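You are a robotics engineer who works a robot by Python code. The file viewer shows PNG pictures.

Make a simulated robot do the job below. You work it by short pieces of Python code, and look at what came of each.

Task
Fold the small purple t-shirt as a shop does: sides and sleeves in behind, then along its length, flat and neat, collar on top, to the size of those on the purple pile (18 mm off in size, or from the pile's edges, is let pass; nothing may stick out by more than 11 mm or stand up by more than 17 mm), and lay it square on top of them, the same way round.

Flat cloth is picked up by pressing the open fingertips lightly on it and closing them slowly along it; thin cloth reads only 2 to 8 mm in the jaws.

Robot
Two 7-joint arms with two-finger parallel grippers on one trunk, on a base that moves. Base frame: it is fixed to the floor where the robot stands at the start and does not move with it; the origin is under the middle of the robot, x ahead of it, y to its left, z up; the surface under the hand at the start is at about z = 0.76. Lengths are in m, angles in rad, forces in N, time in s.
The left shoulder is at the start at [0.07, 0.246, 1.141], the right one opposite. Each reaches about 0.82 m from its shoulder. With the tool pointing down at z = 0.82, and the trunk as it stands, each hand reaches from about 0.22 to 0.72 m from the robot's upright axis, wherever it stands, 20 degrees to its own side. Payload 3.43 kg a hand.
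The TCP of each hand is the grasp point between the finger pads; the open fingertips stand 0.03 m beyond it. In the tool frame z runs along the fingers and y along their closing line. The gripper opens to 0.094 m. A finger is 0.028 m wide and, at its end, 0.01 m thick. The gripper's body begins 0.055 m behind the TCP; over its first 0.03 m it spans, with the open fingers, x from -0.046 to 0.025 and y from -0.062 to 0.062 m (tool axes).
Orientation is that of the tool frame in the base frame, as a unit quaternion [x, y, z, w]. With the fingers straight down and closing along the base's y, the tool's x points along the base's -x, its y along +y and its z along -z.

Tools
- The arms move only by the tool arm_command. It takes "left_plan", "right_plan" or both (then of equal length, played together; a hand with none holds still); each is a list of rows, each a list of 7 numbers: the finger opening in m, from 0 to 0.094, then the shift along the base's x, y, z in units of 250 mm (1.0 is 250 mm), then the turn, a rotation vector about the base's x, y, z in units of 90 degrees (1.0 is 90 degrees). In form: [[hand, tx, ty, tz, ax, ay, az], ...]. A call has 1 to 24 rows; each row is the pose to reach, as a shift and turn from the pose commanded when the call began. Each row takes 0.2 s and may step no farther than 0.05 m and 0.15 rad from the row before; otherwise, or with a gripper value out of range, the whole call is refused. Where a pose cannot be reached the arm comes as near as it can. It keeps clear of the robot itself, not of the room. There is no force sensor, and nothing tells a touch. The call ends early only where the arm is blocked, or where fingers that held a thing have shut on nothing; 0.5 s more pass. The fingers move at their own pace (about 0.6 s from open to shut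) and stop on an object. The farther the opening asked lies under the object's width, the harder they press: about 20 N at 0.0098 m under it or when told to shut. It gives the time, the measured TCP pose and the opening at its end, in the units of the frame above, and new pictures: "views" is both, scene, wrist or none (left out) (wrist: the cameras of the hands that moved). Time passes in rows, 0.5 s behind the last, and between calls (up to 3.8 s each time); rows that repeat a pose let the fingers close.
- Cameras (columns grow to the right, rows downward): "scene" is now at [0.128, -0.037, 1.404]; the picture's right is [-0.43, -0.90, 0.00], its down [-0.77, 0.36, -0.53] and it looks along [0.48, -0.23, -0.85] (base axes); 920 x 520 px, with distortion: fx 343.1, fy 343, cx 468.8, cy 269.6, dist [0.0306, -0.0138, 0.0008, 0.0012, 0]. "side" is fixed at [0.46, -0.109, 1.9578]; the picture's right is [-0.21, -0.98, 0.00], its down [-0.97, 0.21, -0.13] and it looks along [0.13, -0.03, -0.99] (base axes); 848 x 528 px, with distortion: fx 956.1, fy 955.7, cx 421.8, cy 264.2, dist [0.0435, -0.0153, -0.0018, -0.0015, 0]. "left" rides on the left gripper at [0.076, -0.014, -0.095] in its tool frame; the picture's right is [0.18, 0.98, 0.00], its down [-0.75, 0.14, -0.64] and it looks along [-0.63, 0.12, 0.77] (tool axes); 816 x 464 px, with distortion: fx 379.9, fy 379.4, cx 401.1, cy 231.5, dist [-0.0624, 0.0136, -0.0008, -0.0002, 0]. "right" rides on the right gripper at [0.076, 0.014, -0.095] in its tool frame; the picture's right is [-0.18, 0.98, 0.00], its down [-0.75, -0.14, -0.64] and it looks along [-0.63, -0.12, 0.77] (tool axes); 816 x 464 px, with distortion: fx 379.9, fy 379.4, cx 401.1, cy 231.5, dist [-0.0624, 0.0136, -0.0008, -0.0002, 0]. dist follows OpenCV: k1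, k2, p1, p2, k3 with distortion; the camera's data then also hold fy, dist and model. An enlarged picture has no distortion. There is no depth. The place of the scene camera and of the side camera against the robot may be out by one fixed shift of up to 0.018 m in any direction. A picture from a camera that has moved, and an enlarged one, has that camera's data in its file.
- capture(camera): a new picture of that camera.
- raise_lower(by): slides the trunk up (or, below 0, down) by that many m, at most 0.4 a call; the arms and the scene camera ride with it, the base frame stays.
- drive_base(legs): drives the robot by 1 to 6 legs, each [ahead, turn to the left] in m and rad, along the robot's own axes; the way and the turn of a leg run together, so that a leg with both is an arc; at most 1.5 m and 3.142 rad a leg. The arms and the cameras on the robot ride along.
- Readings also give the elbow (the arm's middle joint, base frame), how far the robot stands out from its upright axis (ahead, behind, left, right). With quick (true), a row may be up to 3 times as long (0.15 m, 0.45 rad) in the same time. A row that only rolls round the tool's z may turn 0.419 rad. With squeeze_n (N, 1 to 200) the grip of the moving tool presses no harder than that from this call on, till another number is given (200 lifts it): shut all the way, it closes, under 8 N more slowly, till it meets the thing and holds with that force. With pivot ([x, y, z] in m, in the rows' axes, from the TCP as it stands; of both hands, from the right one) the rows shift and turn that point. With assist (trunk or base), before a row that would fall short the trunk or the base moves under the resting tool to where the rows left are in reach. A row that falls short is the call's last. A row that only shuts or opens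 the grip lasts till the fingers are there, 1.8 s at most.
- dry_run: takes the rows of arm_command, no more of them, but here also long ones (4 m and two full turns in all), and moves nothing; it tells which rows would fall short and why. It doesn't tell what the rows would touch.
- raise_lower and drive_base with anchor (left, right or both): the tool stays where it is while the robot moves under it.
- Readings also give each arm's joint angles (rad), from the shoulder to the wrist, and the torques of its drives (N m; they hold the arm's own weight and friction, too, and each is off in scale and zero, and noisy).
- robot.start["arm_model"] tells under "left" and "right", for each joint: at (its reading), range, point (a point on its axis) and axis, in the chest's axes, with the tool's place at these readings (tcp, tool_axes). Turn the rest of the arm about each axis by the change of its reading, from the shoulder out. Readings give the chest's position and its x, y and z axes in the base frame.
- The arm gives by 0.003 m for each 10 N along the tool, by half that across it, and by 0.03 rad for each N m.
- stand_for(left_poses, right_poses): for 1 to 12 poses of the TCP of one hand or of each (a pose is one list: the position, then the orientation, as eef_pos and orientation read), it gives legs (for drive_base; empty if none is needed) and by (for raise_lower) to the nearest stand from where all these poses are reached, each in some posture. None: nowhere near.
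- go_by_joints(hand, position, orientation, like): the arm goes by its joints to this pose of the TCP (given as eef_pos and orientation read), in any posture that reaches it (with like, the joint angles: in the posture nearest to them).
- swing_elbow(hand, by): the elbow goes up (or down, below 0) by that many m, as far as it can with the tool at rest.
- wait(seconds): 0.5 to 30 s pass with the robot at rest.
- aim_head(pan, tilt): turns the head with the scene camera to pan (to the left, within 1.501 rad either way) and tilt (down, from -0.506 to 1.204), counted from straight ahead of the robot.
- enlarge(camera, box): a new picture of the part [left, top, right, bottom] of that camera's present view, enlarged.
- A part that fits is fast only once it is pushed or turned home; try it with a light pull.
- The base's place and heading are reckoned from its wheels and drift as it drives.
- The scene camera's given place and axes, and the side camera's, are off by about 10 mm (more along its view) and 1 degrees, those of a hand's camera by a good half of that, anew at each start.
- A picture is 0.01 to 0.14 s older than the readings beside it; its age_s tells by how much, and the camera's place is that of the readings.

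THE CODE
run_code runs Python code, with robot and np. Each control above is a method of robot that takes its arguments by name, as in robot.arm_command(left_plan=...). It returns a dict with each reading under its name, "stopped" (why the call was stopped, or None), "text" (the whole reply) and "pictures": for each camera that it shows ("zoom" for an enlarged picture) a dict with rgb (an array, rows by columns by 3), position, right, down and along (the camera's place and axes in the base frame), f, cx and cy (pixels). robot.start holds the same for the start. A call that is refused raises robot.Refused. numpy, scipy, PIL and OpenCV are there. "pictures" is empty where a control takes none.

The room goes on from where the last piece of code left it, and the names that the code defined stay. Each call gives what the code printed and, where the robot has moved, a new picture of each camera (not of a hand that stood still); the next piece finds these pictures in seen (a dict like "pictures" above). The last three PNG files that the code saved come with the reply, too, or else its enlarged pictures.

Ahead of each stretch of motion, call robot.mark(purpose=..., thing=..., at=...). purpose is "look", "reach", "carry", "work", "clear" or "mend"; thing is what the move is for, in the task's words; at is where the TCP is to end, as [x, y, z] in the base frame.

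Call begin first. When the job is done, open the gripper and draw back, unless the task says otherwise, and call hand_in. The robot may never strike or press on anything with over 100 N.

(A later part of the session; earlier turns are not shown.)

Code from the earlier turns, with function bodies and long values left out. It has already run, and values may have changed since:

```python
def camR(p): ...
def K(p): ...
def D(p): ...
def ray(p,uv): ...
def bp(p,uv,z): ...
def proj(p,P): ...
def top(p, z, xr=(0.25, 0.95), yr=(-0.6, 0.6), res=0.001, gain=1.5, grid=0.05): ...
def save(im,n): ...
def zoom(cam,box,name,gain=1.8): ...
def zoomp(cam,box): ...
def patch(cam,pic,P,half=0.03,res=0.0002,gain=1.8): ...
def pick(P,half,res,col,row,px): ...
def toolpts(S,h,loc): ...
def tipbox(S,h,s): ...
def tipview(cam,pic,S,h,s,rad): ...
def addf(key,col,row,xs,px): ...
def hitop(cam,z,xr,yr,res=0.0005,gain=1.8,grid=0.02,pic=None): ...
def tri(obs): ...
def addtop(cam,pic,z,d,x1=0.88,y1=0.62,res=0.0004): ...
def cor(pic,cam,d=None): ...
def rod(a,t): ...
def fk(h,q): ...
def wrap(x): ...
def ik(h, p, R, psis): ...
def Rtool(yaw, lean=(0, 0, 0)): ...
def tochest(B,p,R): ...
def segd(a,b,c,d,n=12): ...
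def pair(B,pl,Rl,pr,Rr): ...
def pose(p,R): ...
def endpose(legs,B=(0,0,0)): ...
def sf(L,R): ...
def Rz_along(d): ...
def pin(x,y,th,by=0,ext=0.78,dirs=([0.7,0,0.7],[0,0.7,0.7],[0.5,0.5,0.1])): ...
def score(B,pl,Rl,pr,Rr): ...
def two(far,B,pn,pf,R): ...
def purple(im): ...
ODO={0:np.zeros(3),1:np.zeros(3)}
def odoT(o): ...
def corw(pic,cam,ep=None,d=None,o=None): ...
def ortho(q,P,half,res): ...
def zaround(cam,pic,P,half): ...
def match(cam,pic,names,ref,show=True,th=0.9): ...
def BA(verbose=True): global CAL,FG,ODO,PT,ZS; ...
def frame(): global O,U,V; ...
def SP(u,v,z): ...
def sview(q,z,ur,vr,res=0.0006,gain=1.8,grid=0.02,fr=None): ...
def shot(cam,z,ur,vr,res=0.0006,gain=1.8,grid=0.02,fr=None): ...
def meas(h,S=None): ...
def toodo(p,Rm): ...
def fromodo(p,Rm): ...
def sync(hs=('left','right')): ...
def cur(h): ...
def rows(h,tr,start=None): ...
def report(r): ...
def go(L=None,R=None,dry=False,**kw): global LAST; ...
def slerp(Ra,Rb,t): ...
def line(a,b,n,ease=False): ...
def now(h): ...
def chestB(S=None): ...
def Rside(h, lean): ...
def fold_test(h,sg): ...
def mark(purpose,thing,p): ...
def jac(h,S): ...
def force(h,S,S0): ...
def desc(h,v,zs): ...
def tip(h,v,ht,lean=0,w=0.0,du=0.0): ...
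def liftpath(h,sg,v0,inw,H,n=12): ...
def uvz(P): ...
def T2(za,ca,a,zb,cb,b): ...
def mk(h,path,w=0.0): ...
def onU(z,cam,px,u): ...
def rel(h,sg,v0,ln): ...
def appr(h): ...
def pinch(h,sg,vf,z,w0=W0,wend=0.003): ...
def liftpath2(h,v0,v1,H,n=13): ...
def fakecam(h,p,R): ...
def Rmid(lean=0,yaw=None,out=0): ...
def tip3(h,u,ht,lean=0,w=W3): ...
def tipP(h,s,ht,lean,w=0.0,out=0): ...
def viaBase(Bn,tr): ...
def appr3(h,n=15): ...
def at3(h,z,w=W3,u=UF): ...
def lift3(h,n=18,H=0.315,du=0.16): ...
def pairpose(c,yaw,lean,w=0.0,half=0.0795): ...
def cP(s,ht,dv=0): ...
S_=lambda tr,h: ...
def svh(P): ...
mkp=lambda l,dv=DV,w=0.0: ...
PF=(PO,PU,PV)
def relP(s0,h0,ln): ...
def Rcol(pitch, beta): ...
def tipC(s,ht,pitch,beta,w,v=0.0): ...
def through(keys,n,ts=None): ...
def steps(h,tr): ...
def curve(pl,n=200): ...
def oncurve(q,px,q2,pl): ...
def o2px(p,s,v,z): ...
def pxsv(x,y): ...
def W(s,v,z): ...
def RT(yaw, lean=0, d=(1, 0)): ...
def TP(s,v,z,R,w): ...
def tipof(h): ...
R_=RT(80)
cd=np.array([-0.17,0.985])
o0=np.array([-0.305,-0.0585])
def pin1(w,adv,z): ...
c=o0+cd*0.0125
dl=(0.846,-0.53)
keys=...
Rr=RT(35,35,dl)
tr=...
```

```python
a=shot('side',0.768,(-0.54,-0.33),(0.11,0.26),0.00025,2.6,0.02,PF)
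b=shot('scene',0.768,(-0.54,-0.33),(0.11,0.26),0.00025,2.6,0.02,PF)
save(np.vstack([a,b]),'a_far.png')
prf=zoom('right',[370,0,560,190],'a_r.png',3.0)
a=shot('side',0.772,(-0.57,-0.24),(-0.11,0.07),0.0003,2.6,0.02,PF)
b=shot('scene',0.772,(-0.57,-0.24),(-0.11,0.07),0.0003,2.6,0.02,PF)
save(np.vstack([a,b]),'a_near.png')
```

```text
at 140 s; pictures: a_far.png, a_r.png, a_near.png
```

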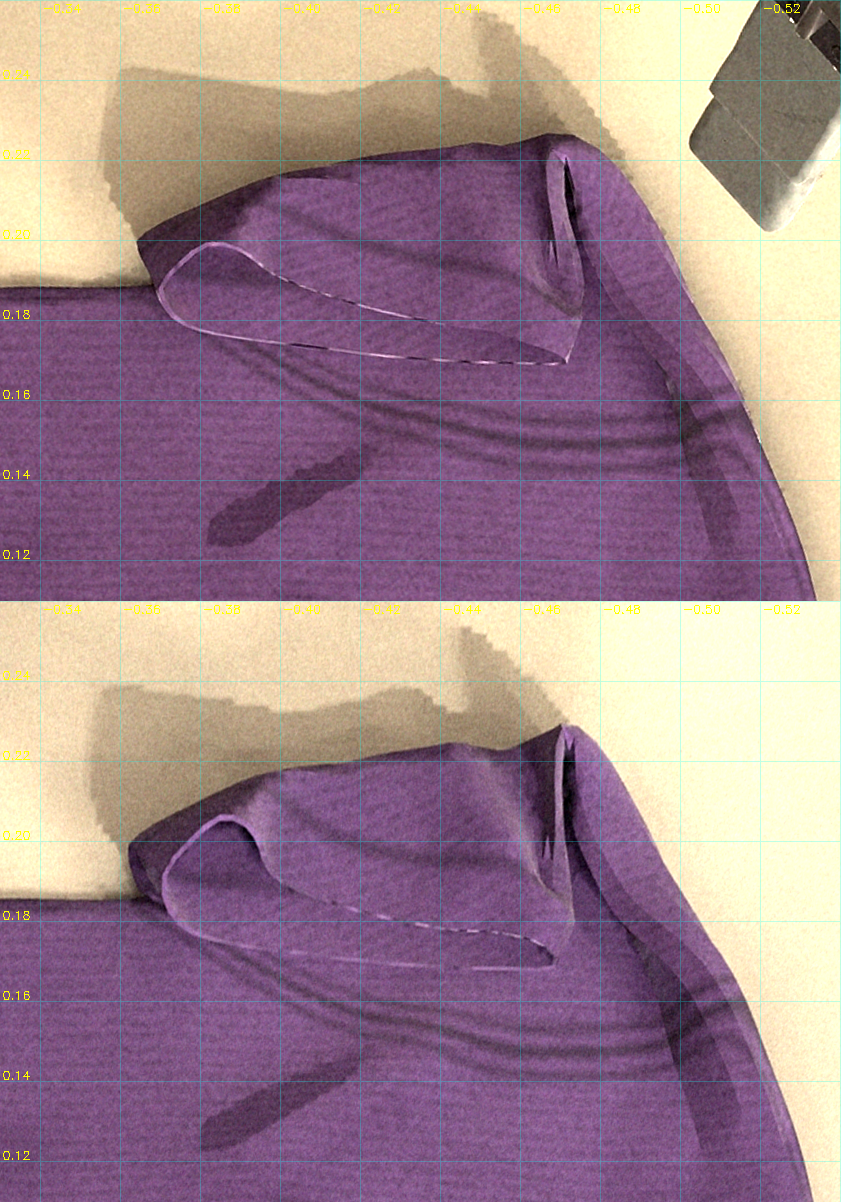

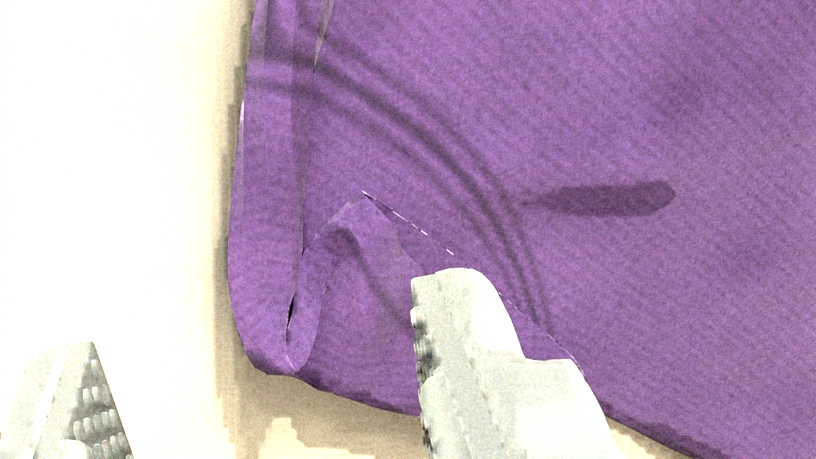

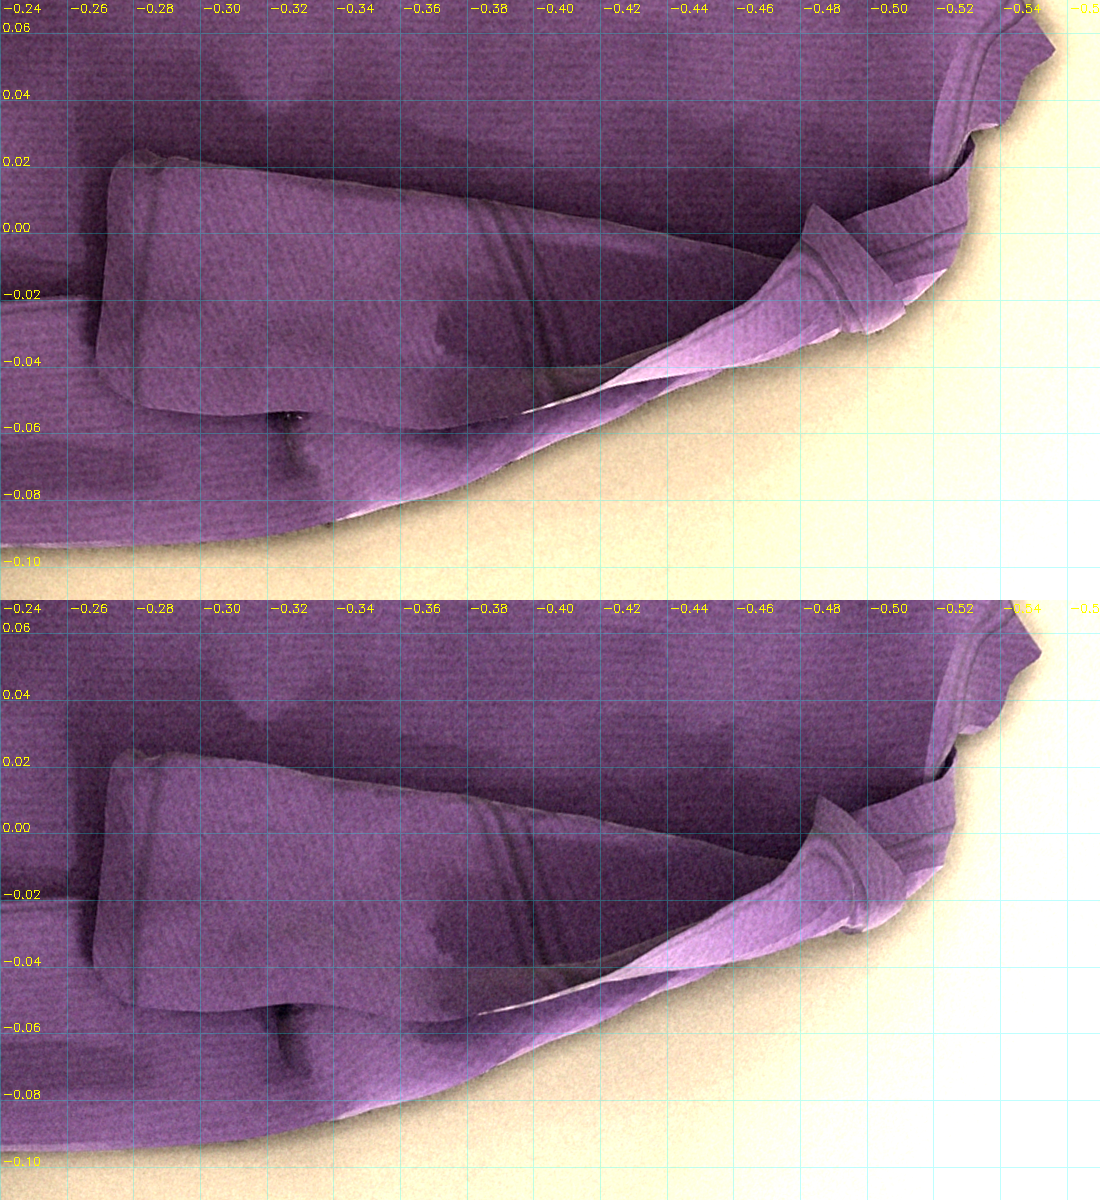

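```python
def viaB(Bn,dz,tr): return [(w,p-[0,0,dz],R) for w,p,R in viaBase(Bn,tr)]
din=(0.846,0.53)
seqR=[TP(-0.40,-0.02,0.86,RT(70),0.045),TP(-0.29,-0.035,0.82,RT(90),0.045),TP(-0.29,-0.035,0.772,RT(90),0.045),TP(-0.31,-0.09,0.83,RT(100),0),TP(-0.39,-0.19,0.83,RT(125),0),TP(-0.456,-0.256,0.765,RT(148),0),
 TP(-0.452,-0.22,0.86,RT(135),0),TP(-0.45,-0.1,0.92,RT(90),0),TP(-0.45,0.02,0.86,RT(50,15,dl),0),TP(-0.45,0.06,0.78,RT(32,35,dl),0),TP(-0.52,0.1,0.86,RT(32,30,dl),0.04)]
seqL=[TP(-0.095,-0.16,0.83,RT(-90),0.05),TP(-0.095,-0.16,0.76,RT(-90),0.05),TP(-0.095,-0.1,0.83,RT(-90),0),TP(-0.095,-0.03,0.775,RT(-90,35,(0,-1)),0)]
for Bn,dz in[((0.10,0.046,0),0),((0.12,0.047,0),0.04),((0.15,0.049,0),0.08),((0.13,0.04,7),0.06)]:
    print(Bn,dz);go(R=viaB(Bn,dz,seqR),dry=True);go(L=viaB(Bn,dz,seqL),dry=True)
```

```text
(0.1, 0.046, 0) 0
dry: right hand would fall short: row 10, 11 (row 10: the arm is stretched; short by 0.032 m and 0.157 rad; no clear posture reaches the last pose from here; it does with the base 0.1 m ahead and 0.0 to the left; it does with the tool turned by [-0.105, -0.471, -0.192] rad about the base axes; with assist the robot looks for a place from which the rows are in reach)
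dry: left hand would fall short: row 4 (row 4: the arm is stretched; short by 0.017 m and 0.105 rad; no clear posture reaches the last pose from here; it does with the base 0.1 m ahead and 0.0 to the left; it does with the tool turned by [0.035, -0.524, 0.0] rad about the base axes; with assist the robot looks for a place from which the rows are in reach)
(0.12, 0.047, 0) 0.04
dry: right hand would fall short: row 10, 11 (row 10: the arm is stretched; short by 0.024 m and 0.122 rad; no clear posture reaches the last pose from here; it does with the base 0.1 m ahead and 0.0 to the left; it does with the tool turned by [-0.105, -0.471, -0.192] rad about the base axes; with assist the robot looks for a place from which the rows are in reach)
dry: left hand would fall short: row 4 (row 4: the arm is stretched; short by 0.015 m and 0.087 rad; the last pose is in reach with the trunk moved by -0.1 m; with assist the robot looks for a place from which the rows are in reach)
(0.15, 0.049, 0) 0.08
dry: right hand would fall short: row 10, 11 (row 10: the arm is stretched; short by 0.012 m and 0.052 rad; the last pose is in reach with the trunk moved by -0.1 m; with assist the robot looks for a place from which the rows are in reach)
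dry: left hand would fall short: row 4 (row 4: the arm is stretched; short by 0.008 m and 0.052 rad; the last pose is in reach with the trunk moved by -0.05 m; with assist the robot looks for a place from which the rows are in reach)
(0.13, 0.04, 7) 0.06
dry: right hand would fall short: row 11 (row 11: the arm is stretched; short by 0.019 m and 0.017 rad; the last pose is in reach with the trunk moved by -0.05 m; with assist the robot looks for a place from which the rows are in reach)
dry: left hand would fall short: row 4 (row 4: the arm is stretched; short by 0.027 m and 0.157 rad; no clear posture reaches the last pose from here; it does with the base 0.1 m ahead and 0.0 to the left and the trunk moved by -0.15; it does with the tool turned by [-0.035, -0.524, 0.0] rad about the base axes; with assist the robot looks for a place from which the rows are in reach)
at 140 s; pictures: scene, side
```

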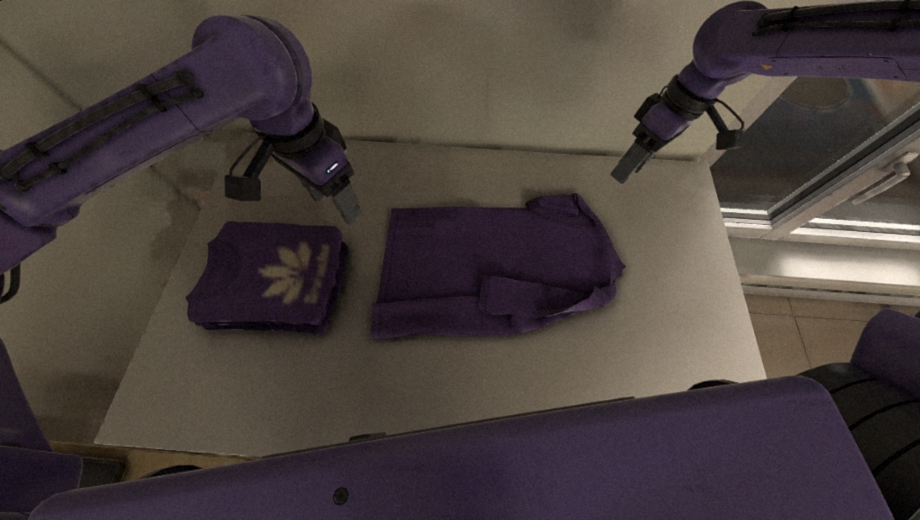

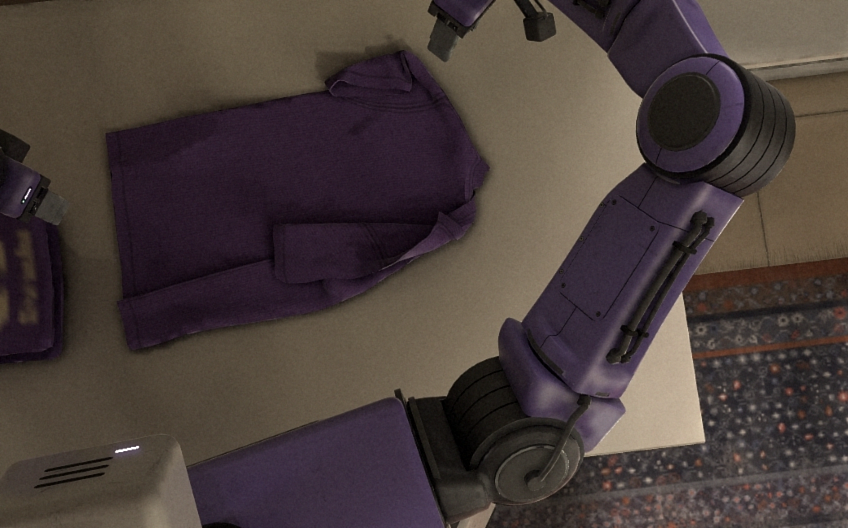

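```python
def dens(a,seq,n=2):
    out=[];p=a
    for q in seq: out+=line(p,q,n);p=q
    return out
for Bn,dz in[((0.19,0.05,0),0.08),((0.21,0.052,0),0.11),((0.24,0.054,0),0.11),((0.2,0.05,4),0.1)]:
    print(Bn,dz);go(R=viaB(Bn,dz,seqR),dry=True);go(L=viaB(Bn,dz,seqL),dry=True)
```

```text
(0.19, 0.05, 0) 0.08
dry: every row is in reach
dry: every row is in reach
(0.21, 0.052, 0) 0.11
dry: every row is in reach
dry: every row is in reach
(0.24, 0.054, 0) 0.11
dry: right hand would fall short: row 7, 8 (row 7: joint 4 at its end (1 is at the shoulder); short by 0.032 m and 0.07 rad; another posture of the arm reaches the last pose; with assist the robot looks for a place from which the rows are in reach)
dry: every row is in reach
(0.2, 0.05, 4) 0.1
dry: right hand would fall short: row 7 (row 7: joint 4 at its end (1 is at the shoulder); short by 0.019 m and 0.035 rad; another posture of the arm reaches the last pose; with assist the robot looks for a place from which the rows are in reach)
dry: every row is in reach
at 140 s; pictures: scene, side
```

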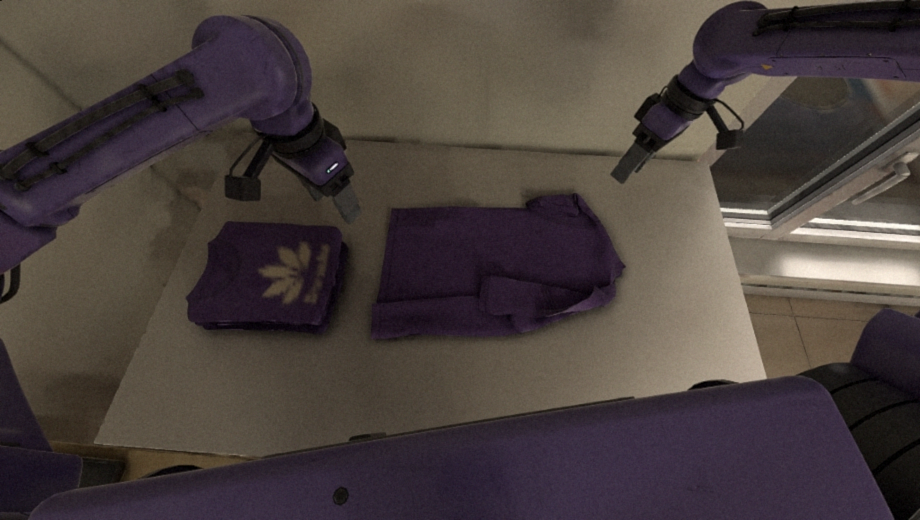

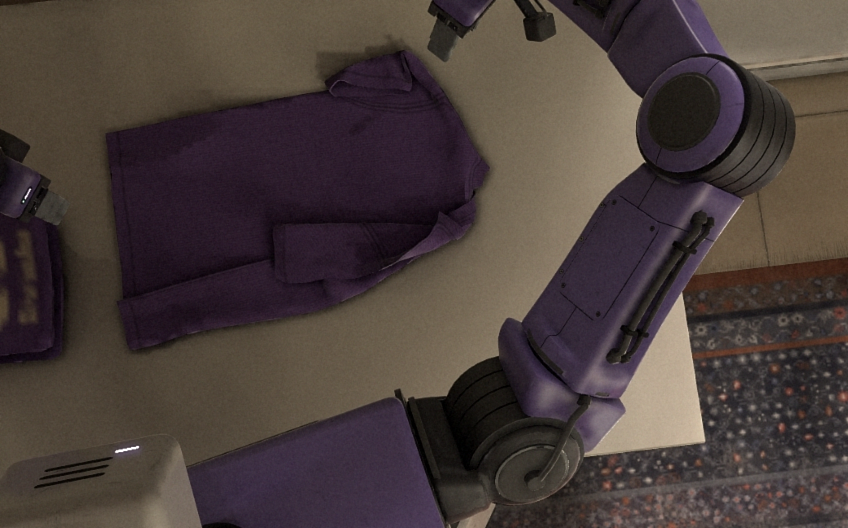

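```python
ref_scene=shot('scene',0.762,(-0.62,-0.02),(-0.2,0.34),0.0006,2.0,0,PF) if False else None
def orth(cam,z=0.762,sr=(-0.60,-0.04),vr=(-0.14,0.25),res=0.0005): 
    return shot(cam,z,sr,vr,res,2.0,1.0,PF)
o_before=orth('scene')
mark('mend','near sleeve of the small purple t-shirt',W(-0.40,0.0,0.9))
r=robot.drive_base(legs=[[-0.136,-0.124]]);print(r['stopped'],r['robot x, y, heading'])
r=robot.raise_lower(by=0.09);LAST=r;print(r['stopped'])
ODO[4]=ODO[3].copy();EP=4;sync();report(r)
o_after=orth('scene')
save(np.dstack([o_before.mean(2),o_after.mean(2),o_after.mean(2)]).astype(np.uint8),'a_cmp.png')
```

```text
None [0.1921, 0.0524, 0.011]
None
t 143.1 stopped None
left [0.6459 0.1965 1.0595] err mm [0. 0. 0.] deg [0. 0. 0.] w 0.0559 q [1.433, 0.796, 1.765, 1.95, -0.911, -2.093, 1.065] tq [14.63, 2.15, 8.35, 1.04, 0.02, -0.17, 0.27] elb [0.48, 0.485, 1.205]
right [ 0.6961 -0.3054  0.9976] err mm [0. 0. 0.] deg [0. 0. 0.] w 0.0448 q [2.328, 0.826, 0.297, 1.585, -0.353, -1.216, -0.155] tq [14.01, -5.38, 5.68, -3.35, 0.26, -0.18, 0.03] elb [0.432, -0.402, 1.348]
chest [0.1916, 0.0494, 1.2346]
at 143 s; pictures: scene, right, left, side, a_cmp.png
```

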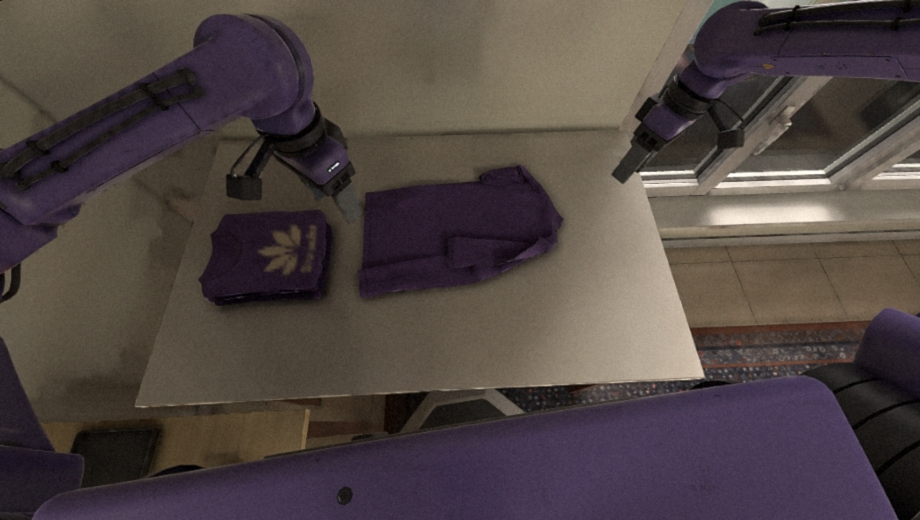

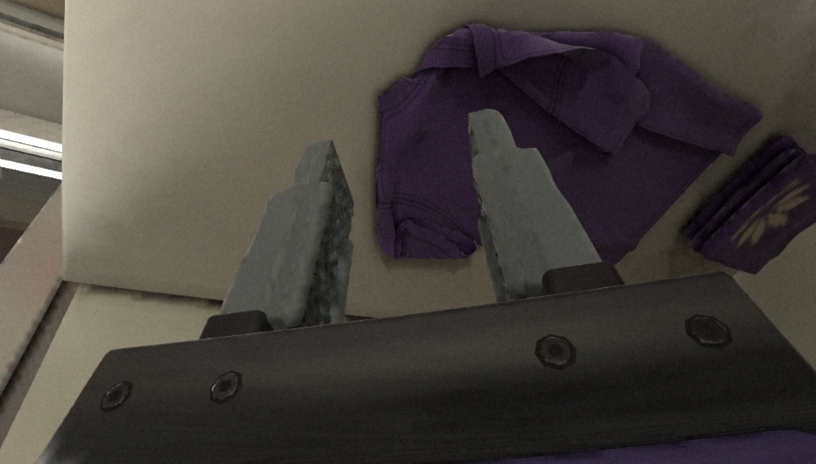

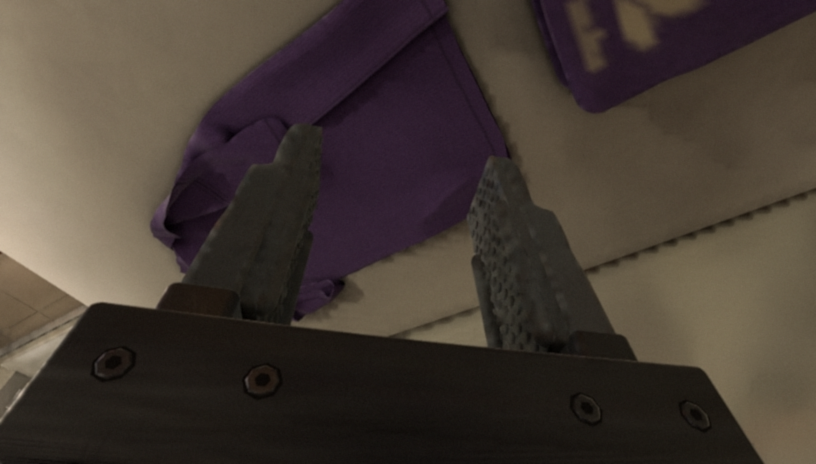

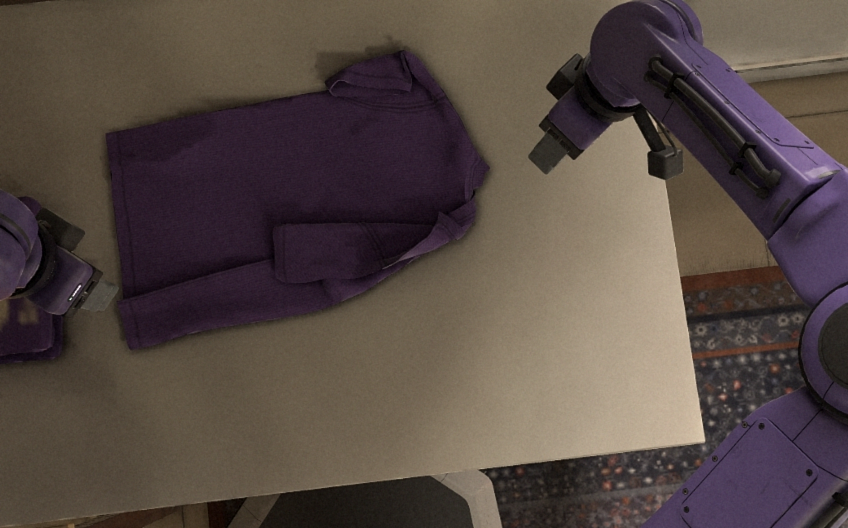

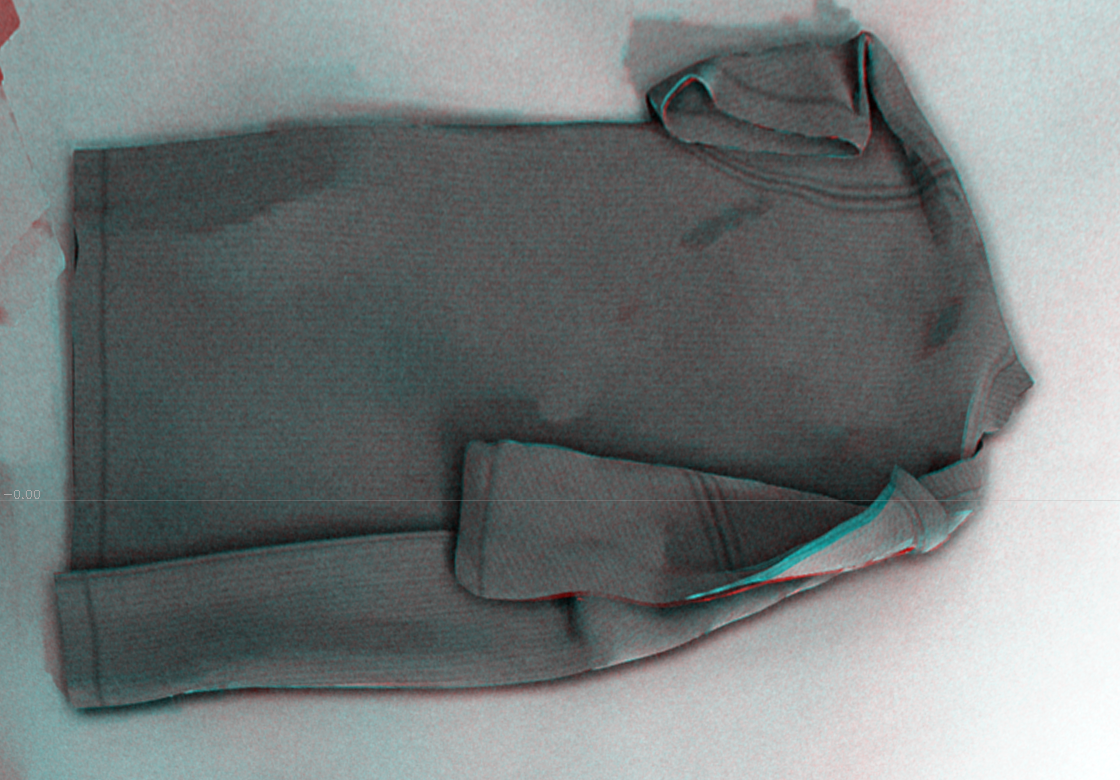

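```python
ims=[]
for z in(0.768,0.78):
    ims.append(np.hstack([shot(c,z,(-0.36,-0.25),(-0.105,0.035),0.00033,3.0,0.02,PF) for c in('side','scene','right','left')]))
save(np.vstack(ims),'a_o.png')
_=zoom('right',[540,20,690,170],'a_r.png',3.0)
c=proj(corw(seen['scene'],'scene'),[W(-0.31,-0.04,0.775)])[0]
_=zoom('scene',[c[0]-60,c[1]-35,c[0]+60,c[1]+35],'a_s.png',2.8)
```

```text
at 143 s; pictures: a_o.png, a_r.png, a_s.png
```

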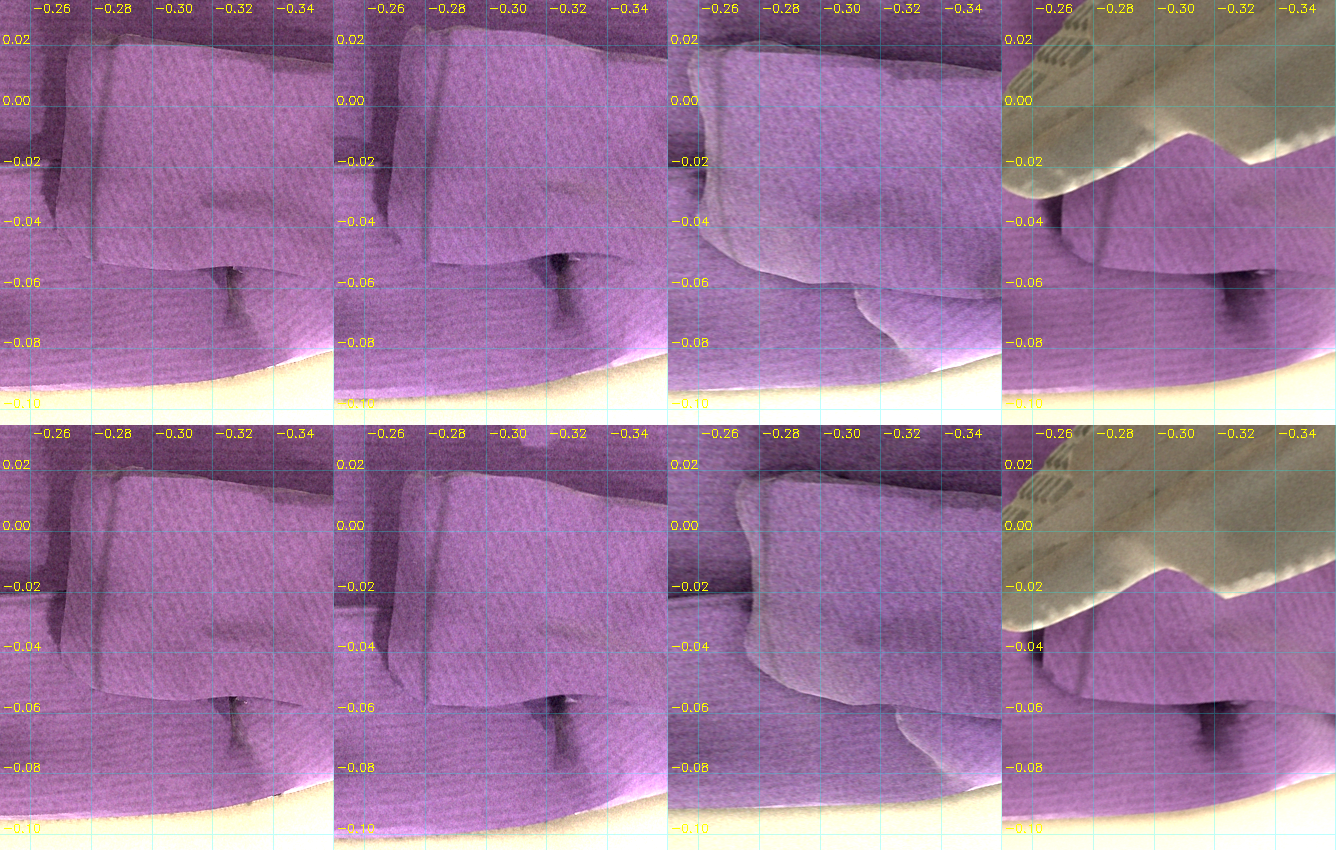

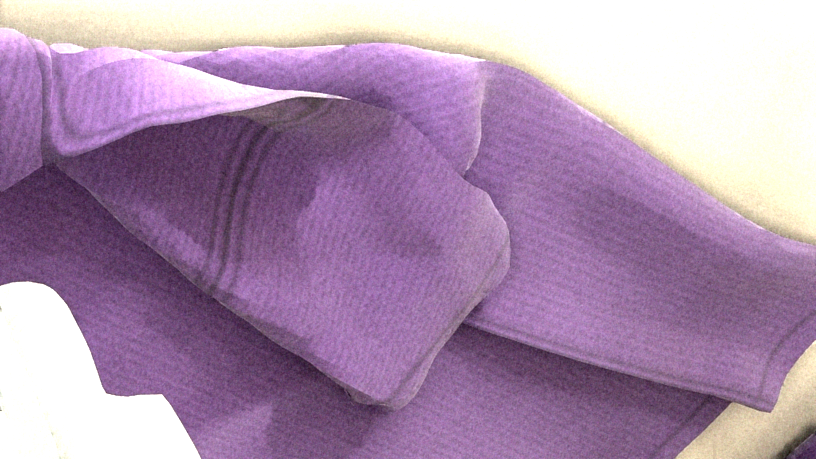

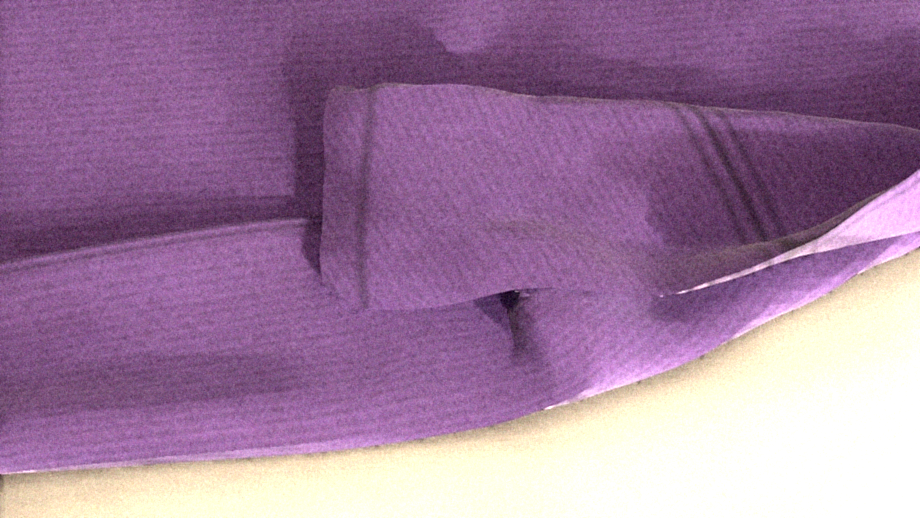

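```python
R_=RT(88);cd=np.array([-0.035,1.0]);o0=np.array([-0.294,-0.0585])
tr=through([now('right'),TP(-0.40,-0.01,0.875,RT(72,4,dl),0.045),pin1(0.045,0,0.80)],12,[0,0.62,1])+[pin1(0.045,0,0.784),pin1(0.045,0,0.774),pin1(0.045,0,0.7695)]
print(steps('right',tr));go(R=tr,dry=True)
mark('mend','near sleeve of the small purple t-shirt',tr[-1][1])
r=go(R=tr)
_=zoom('right',[200,0,640,330],'a_r.png',2.8)
```

```text
(np.float64(0.038), np.float64(0.104))
dry: every row is in reach
t 146.5 stopped None
left [0.6455 0.1969 1.0603] err mm [-0.4  0.4  0.8] deg [ 0.1 -0.1  0. ] w 0.0559 q [1.431, 0.796, 1.765, 1.95, -0.916, -2.089, 1.063] tq [14.06, 1.85, 8.26, 0.71, -0.06, -0.07, 0.22] elb [0.48, 0.485, 1.206]
right [0.653  0.0156 0.7996] err mm [-0.1  0.1  0.5] deg [-0.2  0.   0. ] w 0.0448 q [1.742, -0.087, 0.52, 1.44, -0.866, -0.686, -0.159] tq [15.38, 0.83, 3.64, -2.5, -0.01, -0.05, 0.03] elb [0.55, -0.154, 1.255]
chest [0.1911, 0.0497, 1.2365]
at 147 s; pictures: scene, right, side, a_r.png
```

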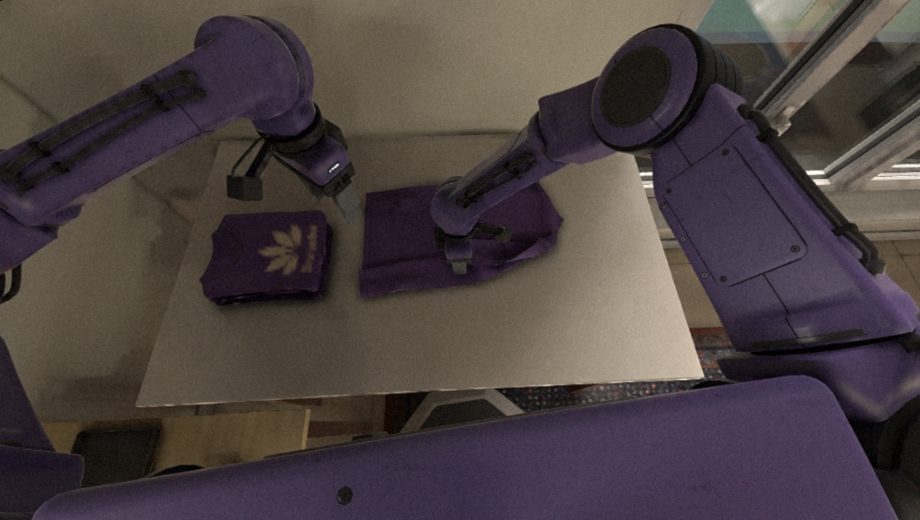

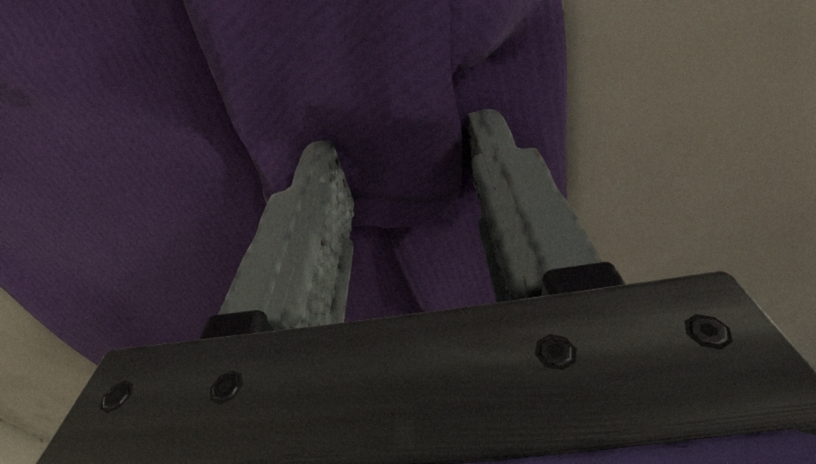

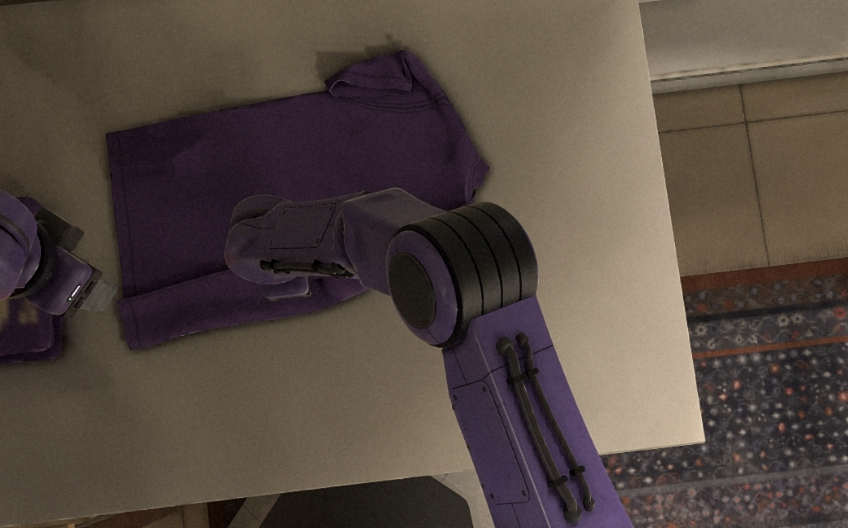

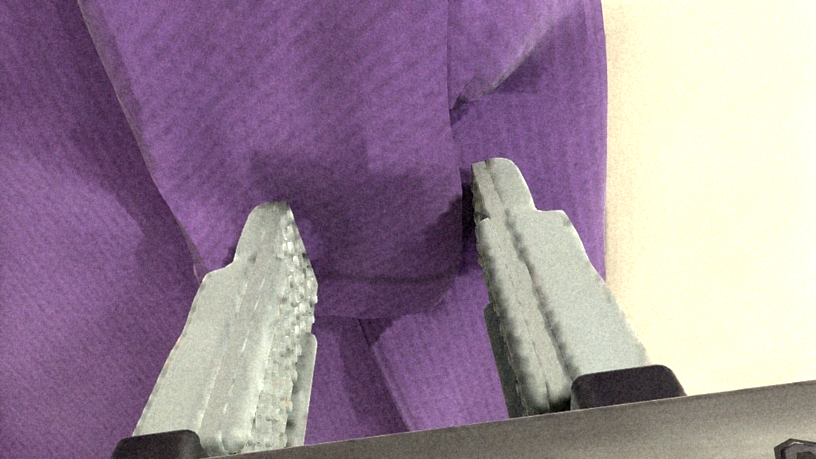

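```python
tr=[]
for w in(0.037,0.029,0.021,0.013): tr.append(pin1(w,(0.045-w)*0.28,0.7695))
tr+=[pin1(0,0.0125,0.7695)]*3
c=o0+cd*0.0125
tr+=[TP(c[0]-0.001,c[1]-0.002,0.781,RT(89),0),TP(c[0]-0.003,c[1]-0.009,0.796,RT(91),0),TP(c[0]-0.006,c[1]-0.02,0.808,RT(94),0)]
print(steps('right',tr))
mark('mend','near sleeve of the small purple t-shirt',tr[-1][1])
r=go(R=tr)
_=zoom('right',[200,0,640,330],'a_r.png',2.8)
c=proj(corw(seen['scene'],'scene'),[W(-0.31,-0.05,0.785)])[0]
_=zoom('scene',[c[0]-90,c[1]-50,c[0]+90,c[1]+50],'a_s.png',2.8)
```

```text
(np.float64(0.017), np.float64(0.052))
t 149.3 stopped None
left [0.6457 0.1969 1.0602] err mm [-0.2  0.4  0.7] deg [ 0.1 -0.   0. ] w 0.0559 q [1.433, 0.796, 1.765, 1.95, -0.913, -2.091, 1.065] tq [14.05, 1.73, 8.31, 0.97, -0.07, -0.08, 0.23] elb [0.48, 0.485, 1.206]
right [0.6231 0.0117 0.838 ] err mm [0.2 0.3 0.4] deg [-0.1  0.1  0.1] w 0.0058 q [1.894, -0.052, 0.546, 1.662, -0.93, -0.658, -0.147] tq [14.25, 2.24, 4.21, -2.67, 0.06, -0.1, -0.05] elb [0.544, -0.163, 1.298]
chest [0.1914, 0.0497, 1.2357]
at 149 s; pictures: scene, right, side, a_r.png, a_s.png
```

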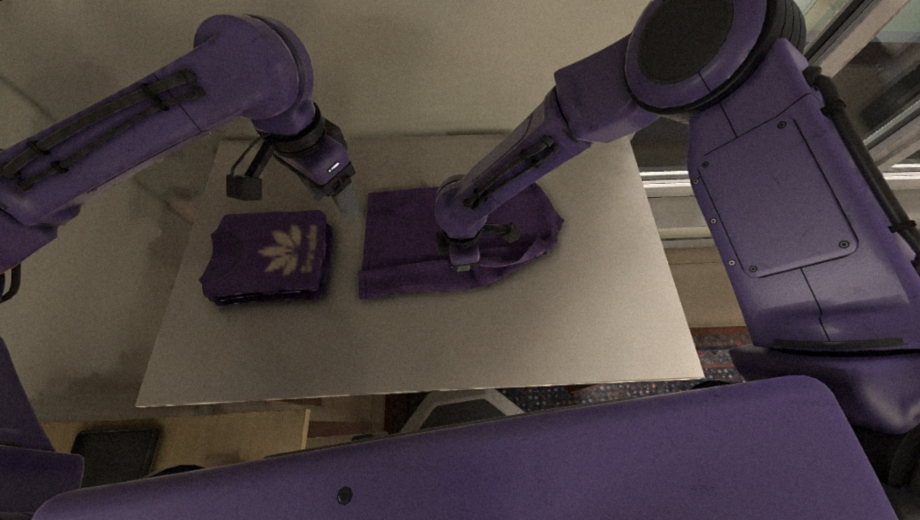

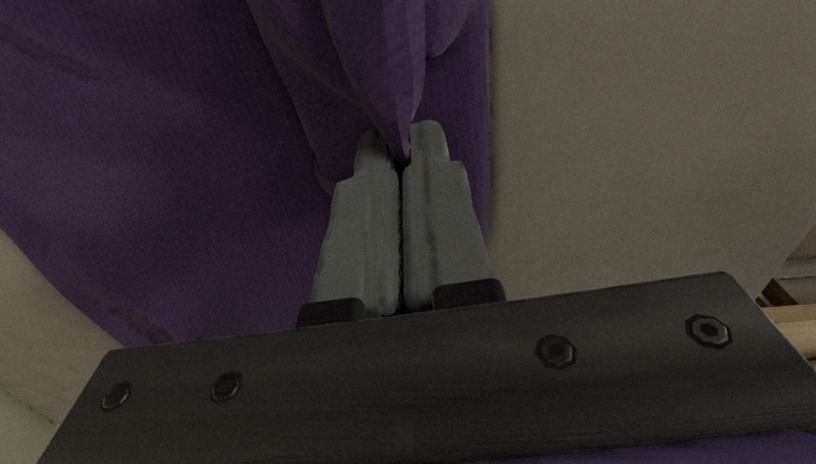

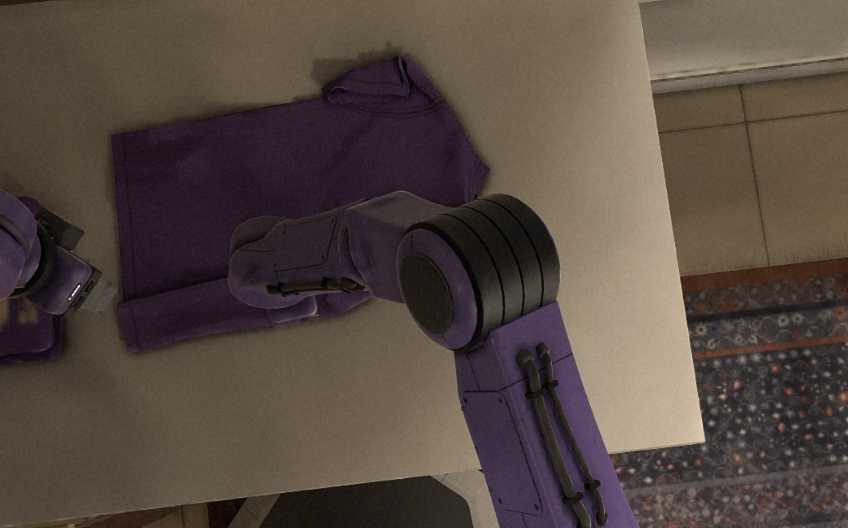

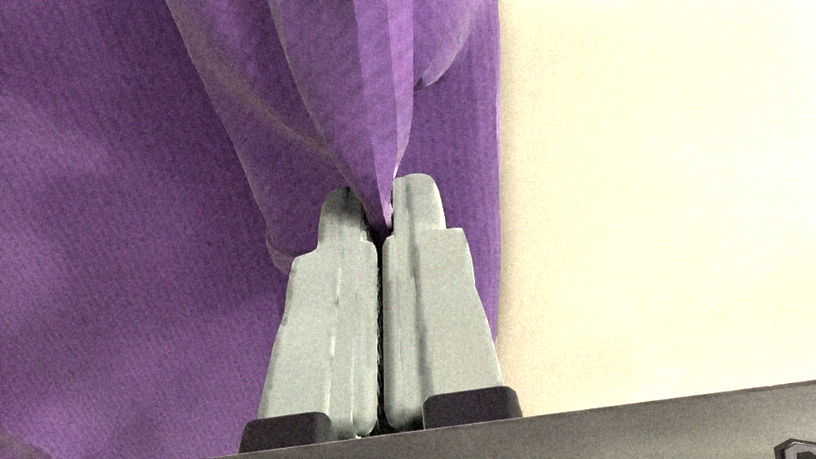

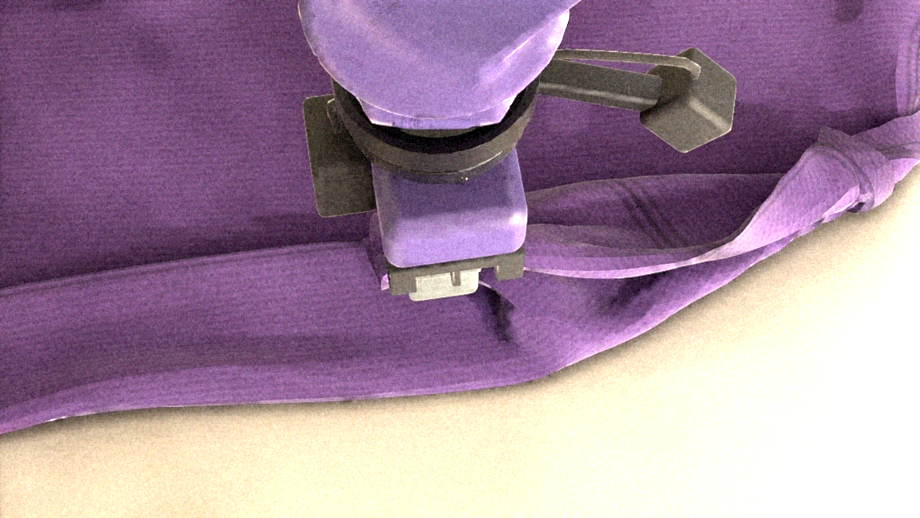

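```python
keys=[now('right'),TP(-0.335,-0.135,0.832,RT(110),0),TP(-0.395,-0.208,0.815,RT(130),0),TP(-0.44,-0.246,0.785,RT(143),0),TP(-0.455,-0.256,0.768,RT(147),0)]
tr=through(keys,15,[0,0.3,0.62,0.87,1])
tl=through([now('left'),TP(-0.09,-0.12,0.94,RT(-62),0.05),TP(-0.085,-0.17,0.86,RT(-82),0.05)],15)
print(steps('right',tr),steps('left',tl));go(L=tl,R=tr,dry=True)
mark('mend','near sleeve of the small purple t-shirt',tr[-1][1])
r=go(L=tl,R=tr)
save(shot('scene',0.763,(-0.62,-0.02),(-0.32,0.26),0.0006,2.0,0.02,PF),'a_scene.png')
```

```text
(np.float64(0.025), np.float64(0.091)) (np.float64(0.018), np.float64(0.057))
dry: every row is in reach
t 153.5 stopped None
left [0.5295 0.2328 0.8902] err mm [-0.8  0.8  0.6] deg [-0.1  0.1 -0.2] w 0.0499 q [0.929, 1.051, 1.698, 2.271, -1.557, -1.738, 0.271] tq [8.94, 4.42, 6.02, 4.34, -0.13, -0.02, 0.27] elb [0.395, 0.534, 1.132]
right [ 0.4248 -0.1327  0.7984] err mm [-0.2  0.3  0.8] deg [-0.1  0.  -0.2] w 0.0036 q [1.845, 0.162, 0.262, 2.334, -2.391, -0.648, 0.211] tq [10.59, -0.09, 1.86, 2.75, 0.05, -0.06, -0.04] elb [0.547, -0.233, 1.2801]
chest [0.1912, 0.0497, 1.2351]
at 153 s; pictures: scene, right, left, side, a_scene.png
```

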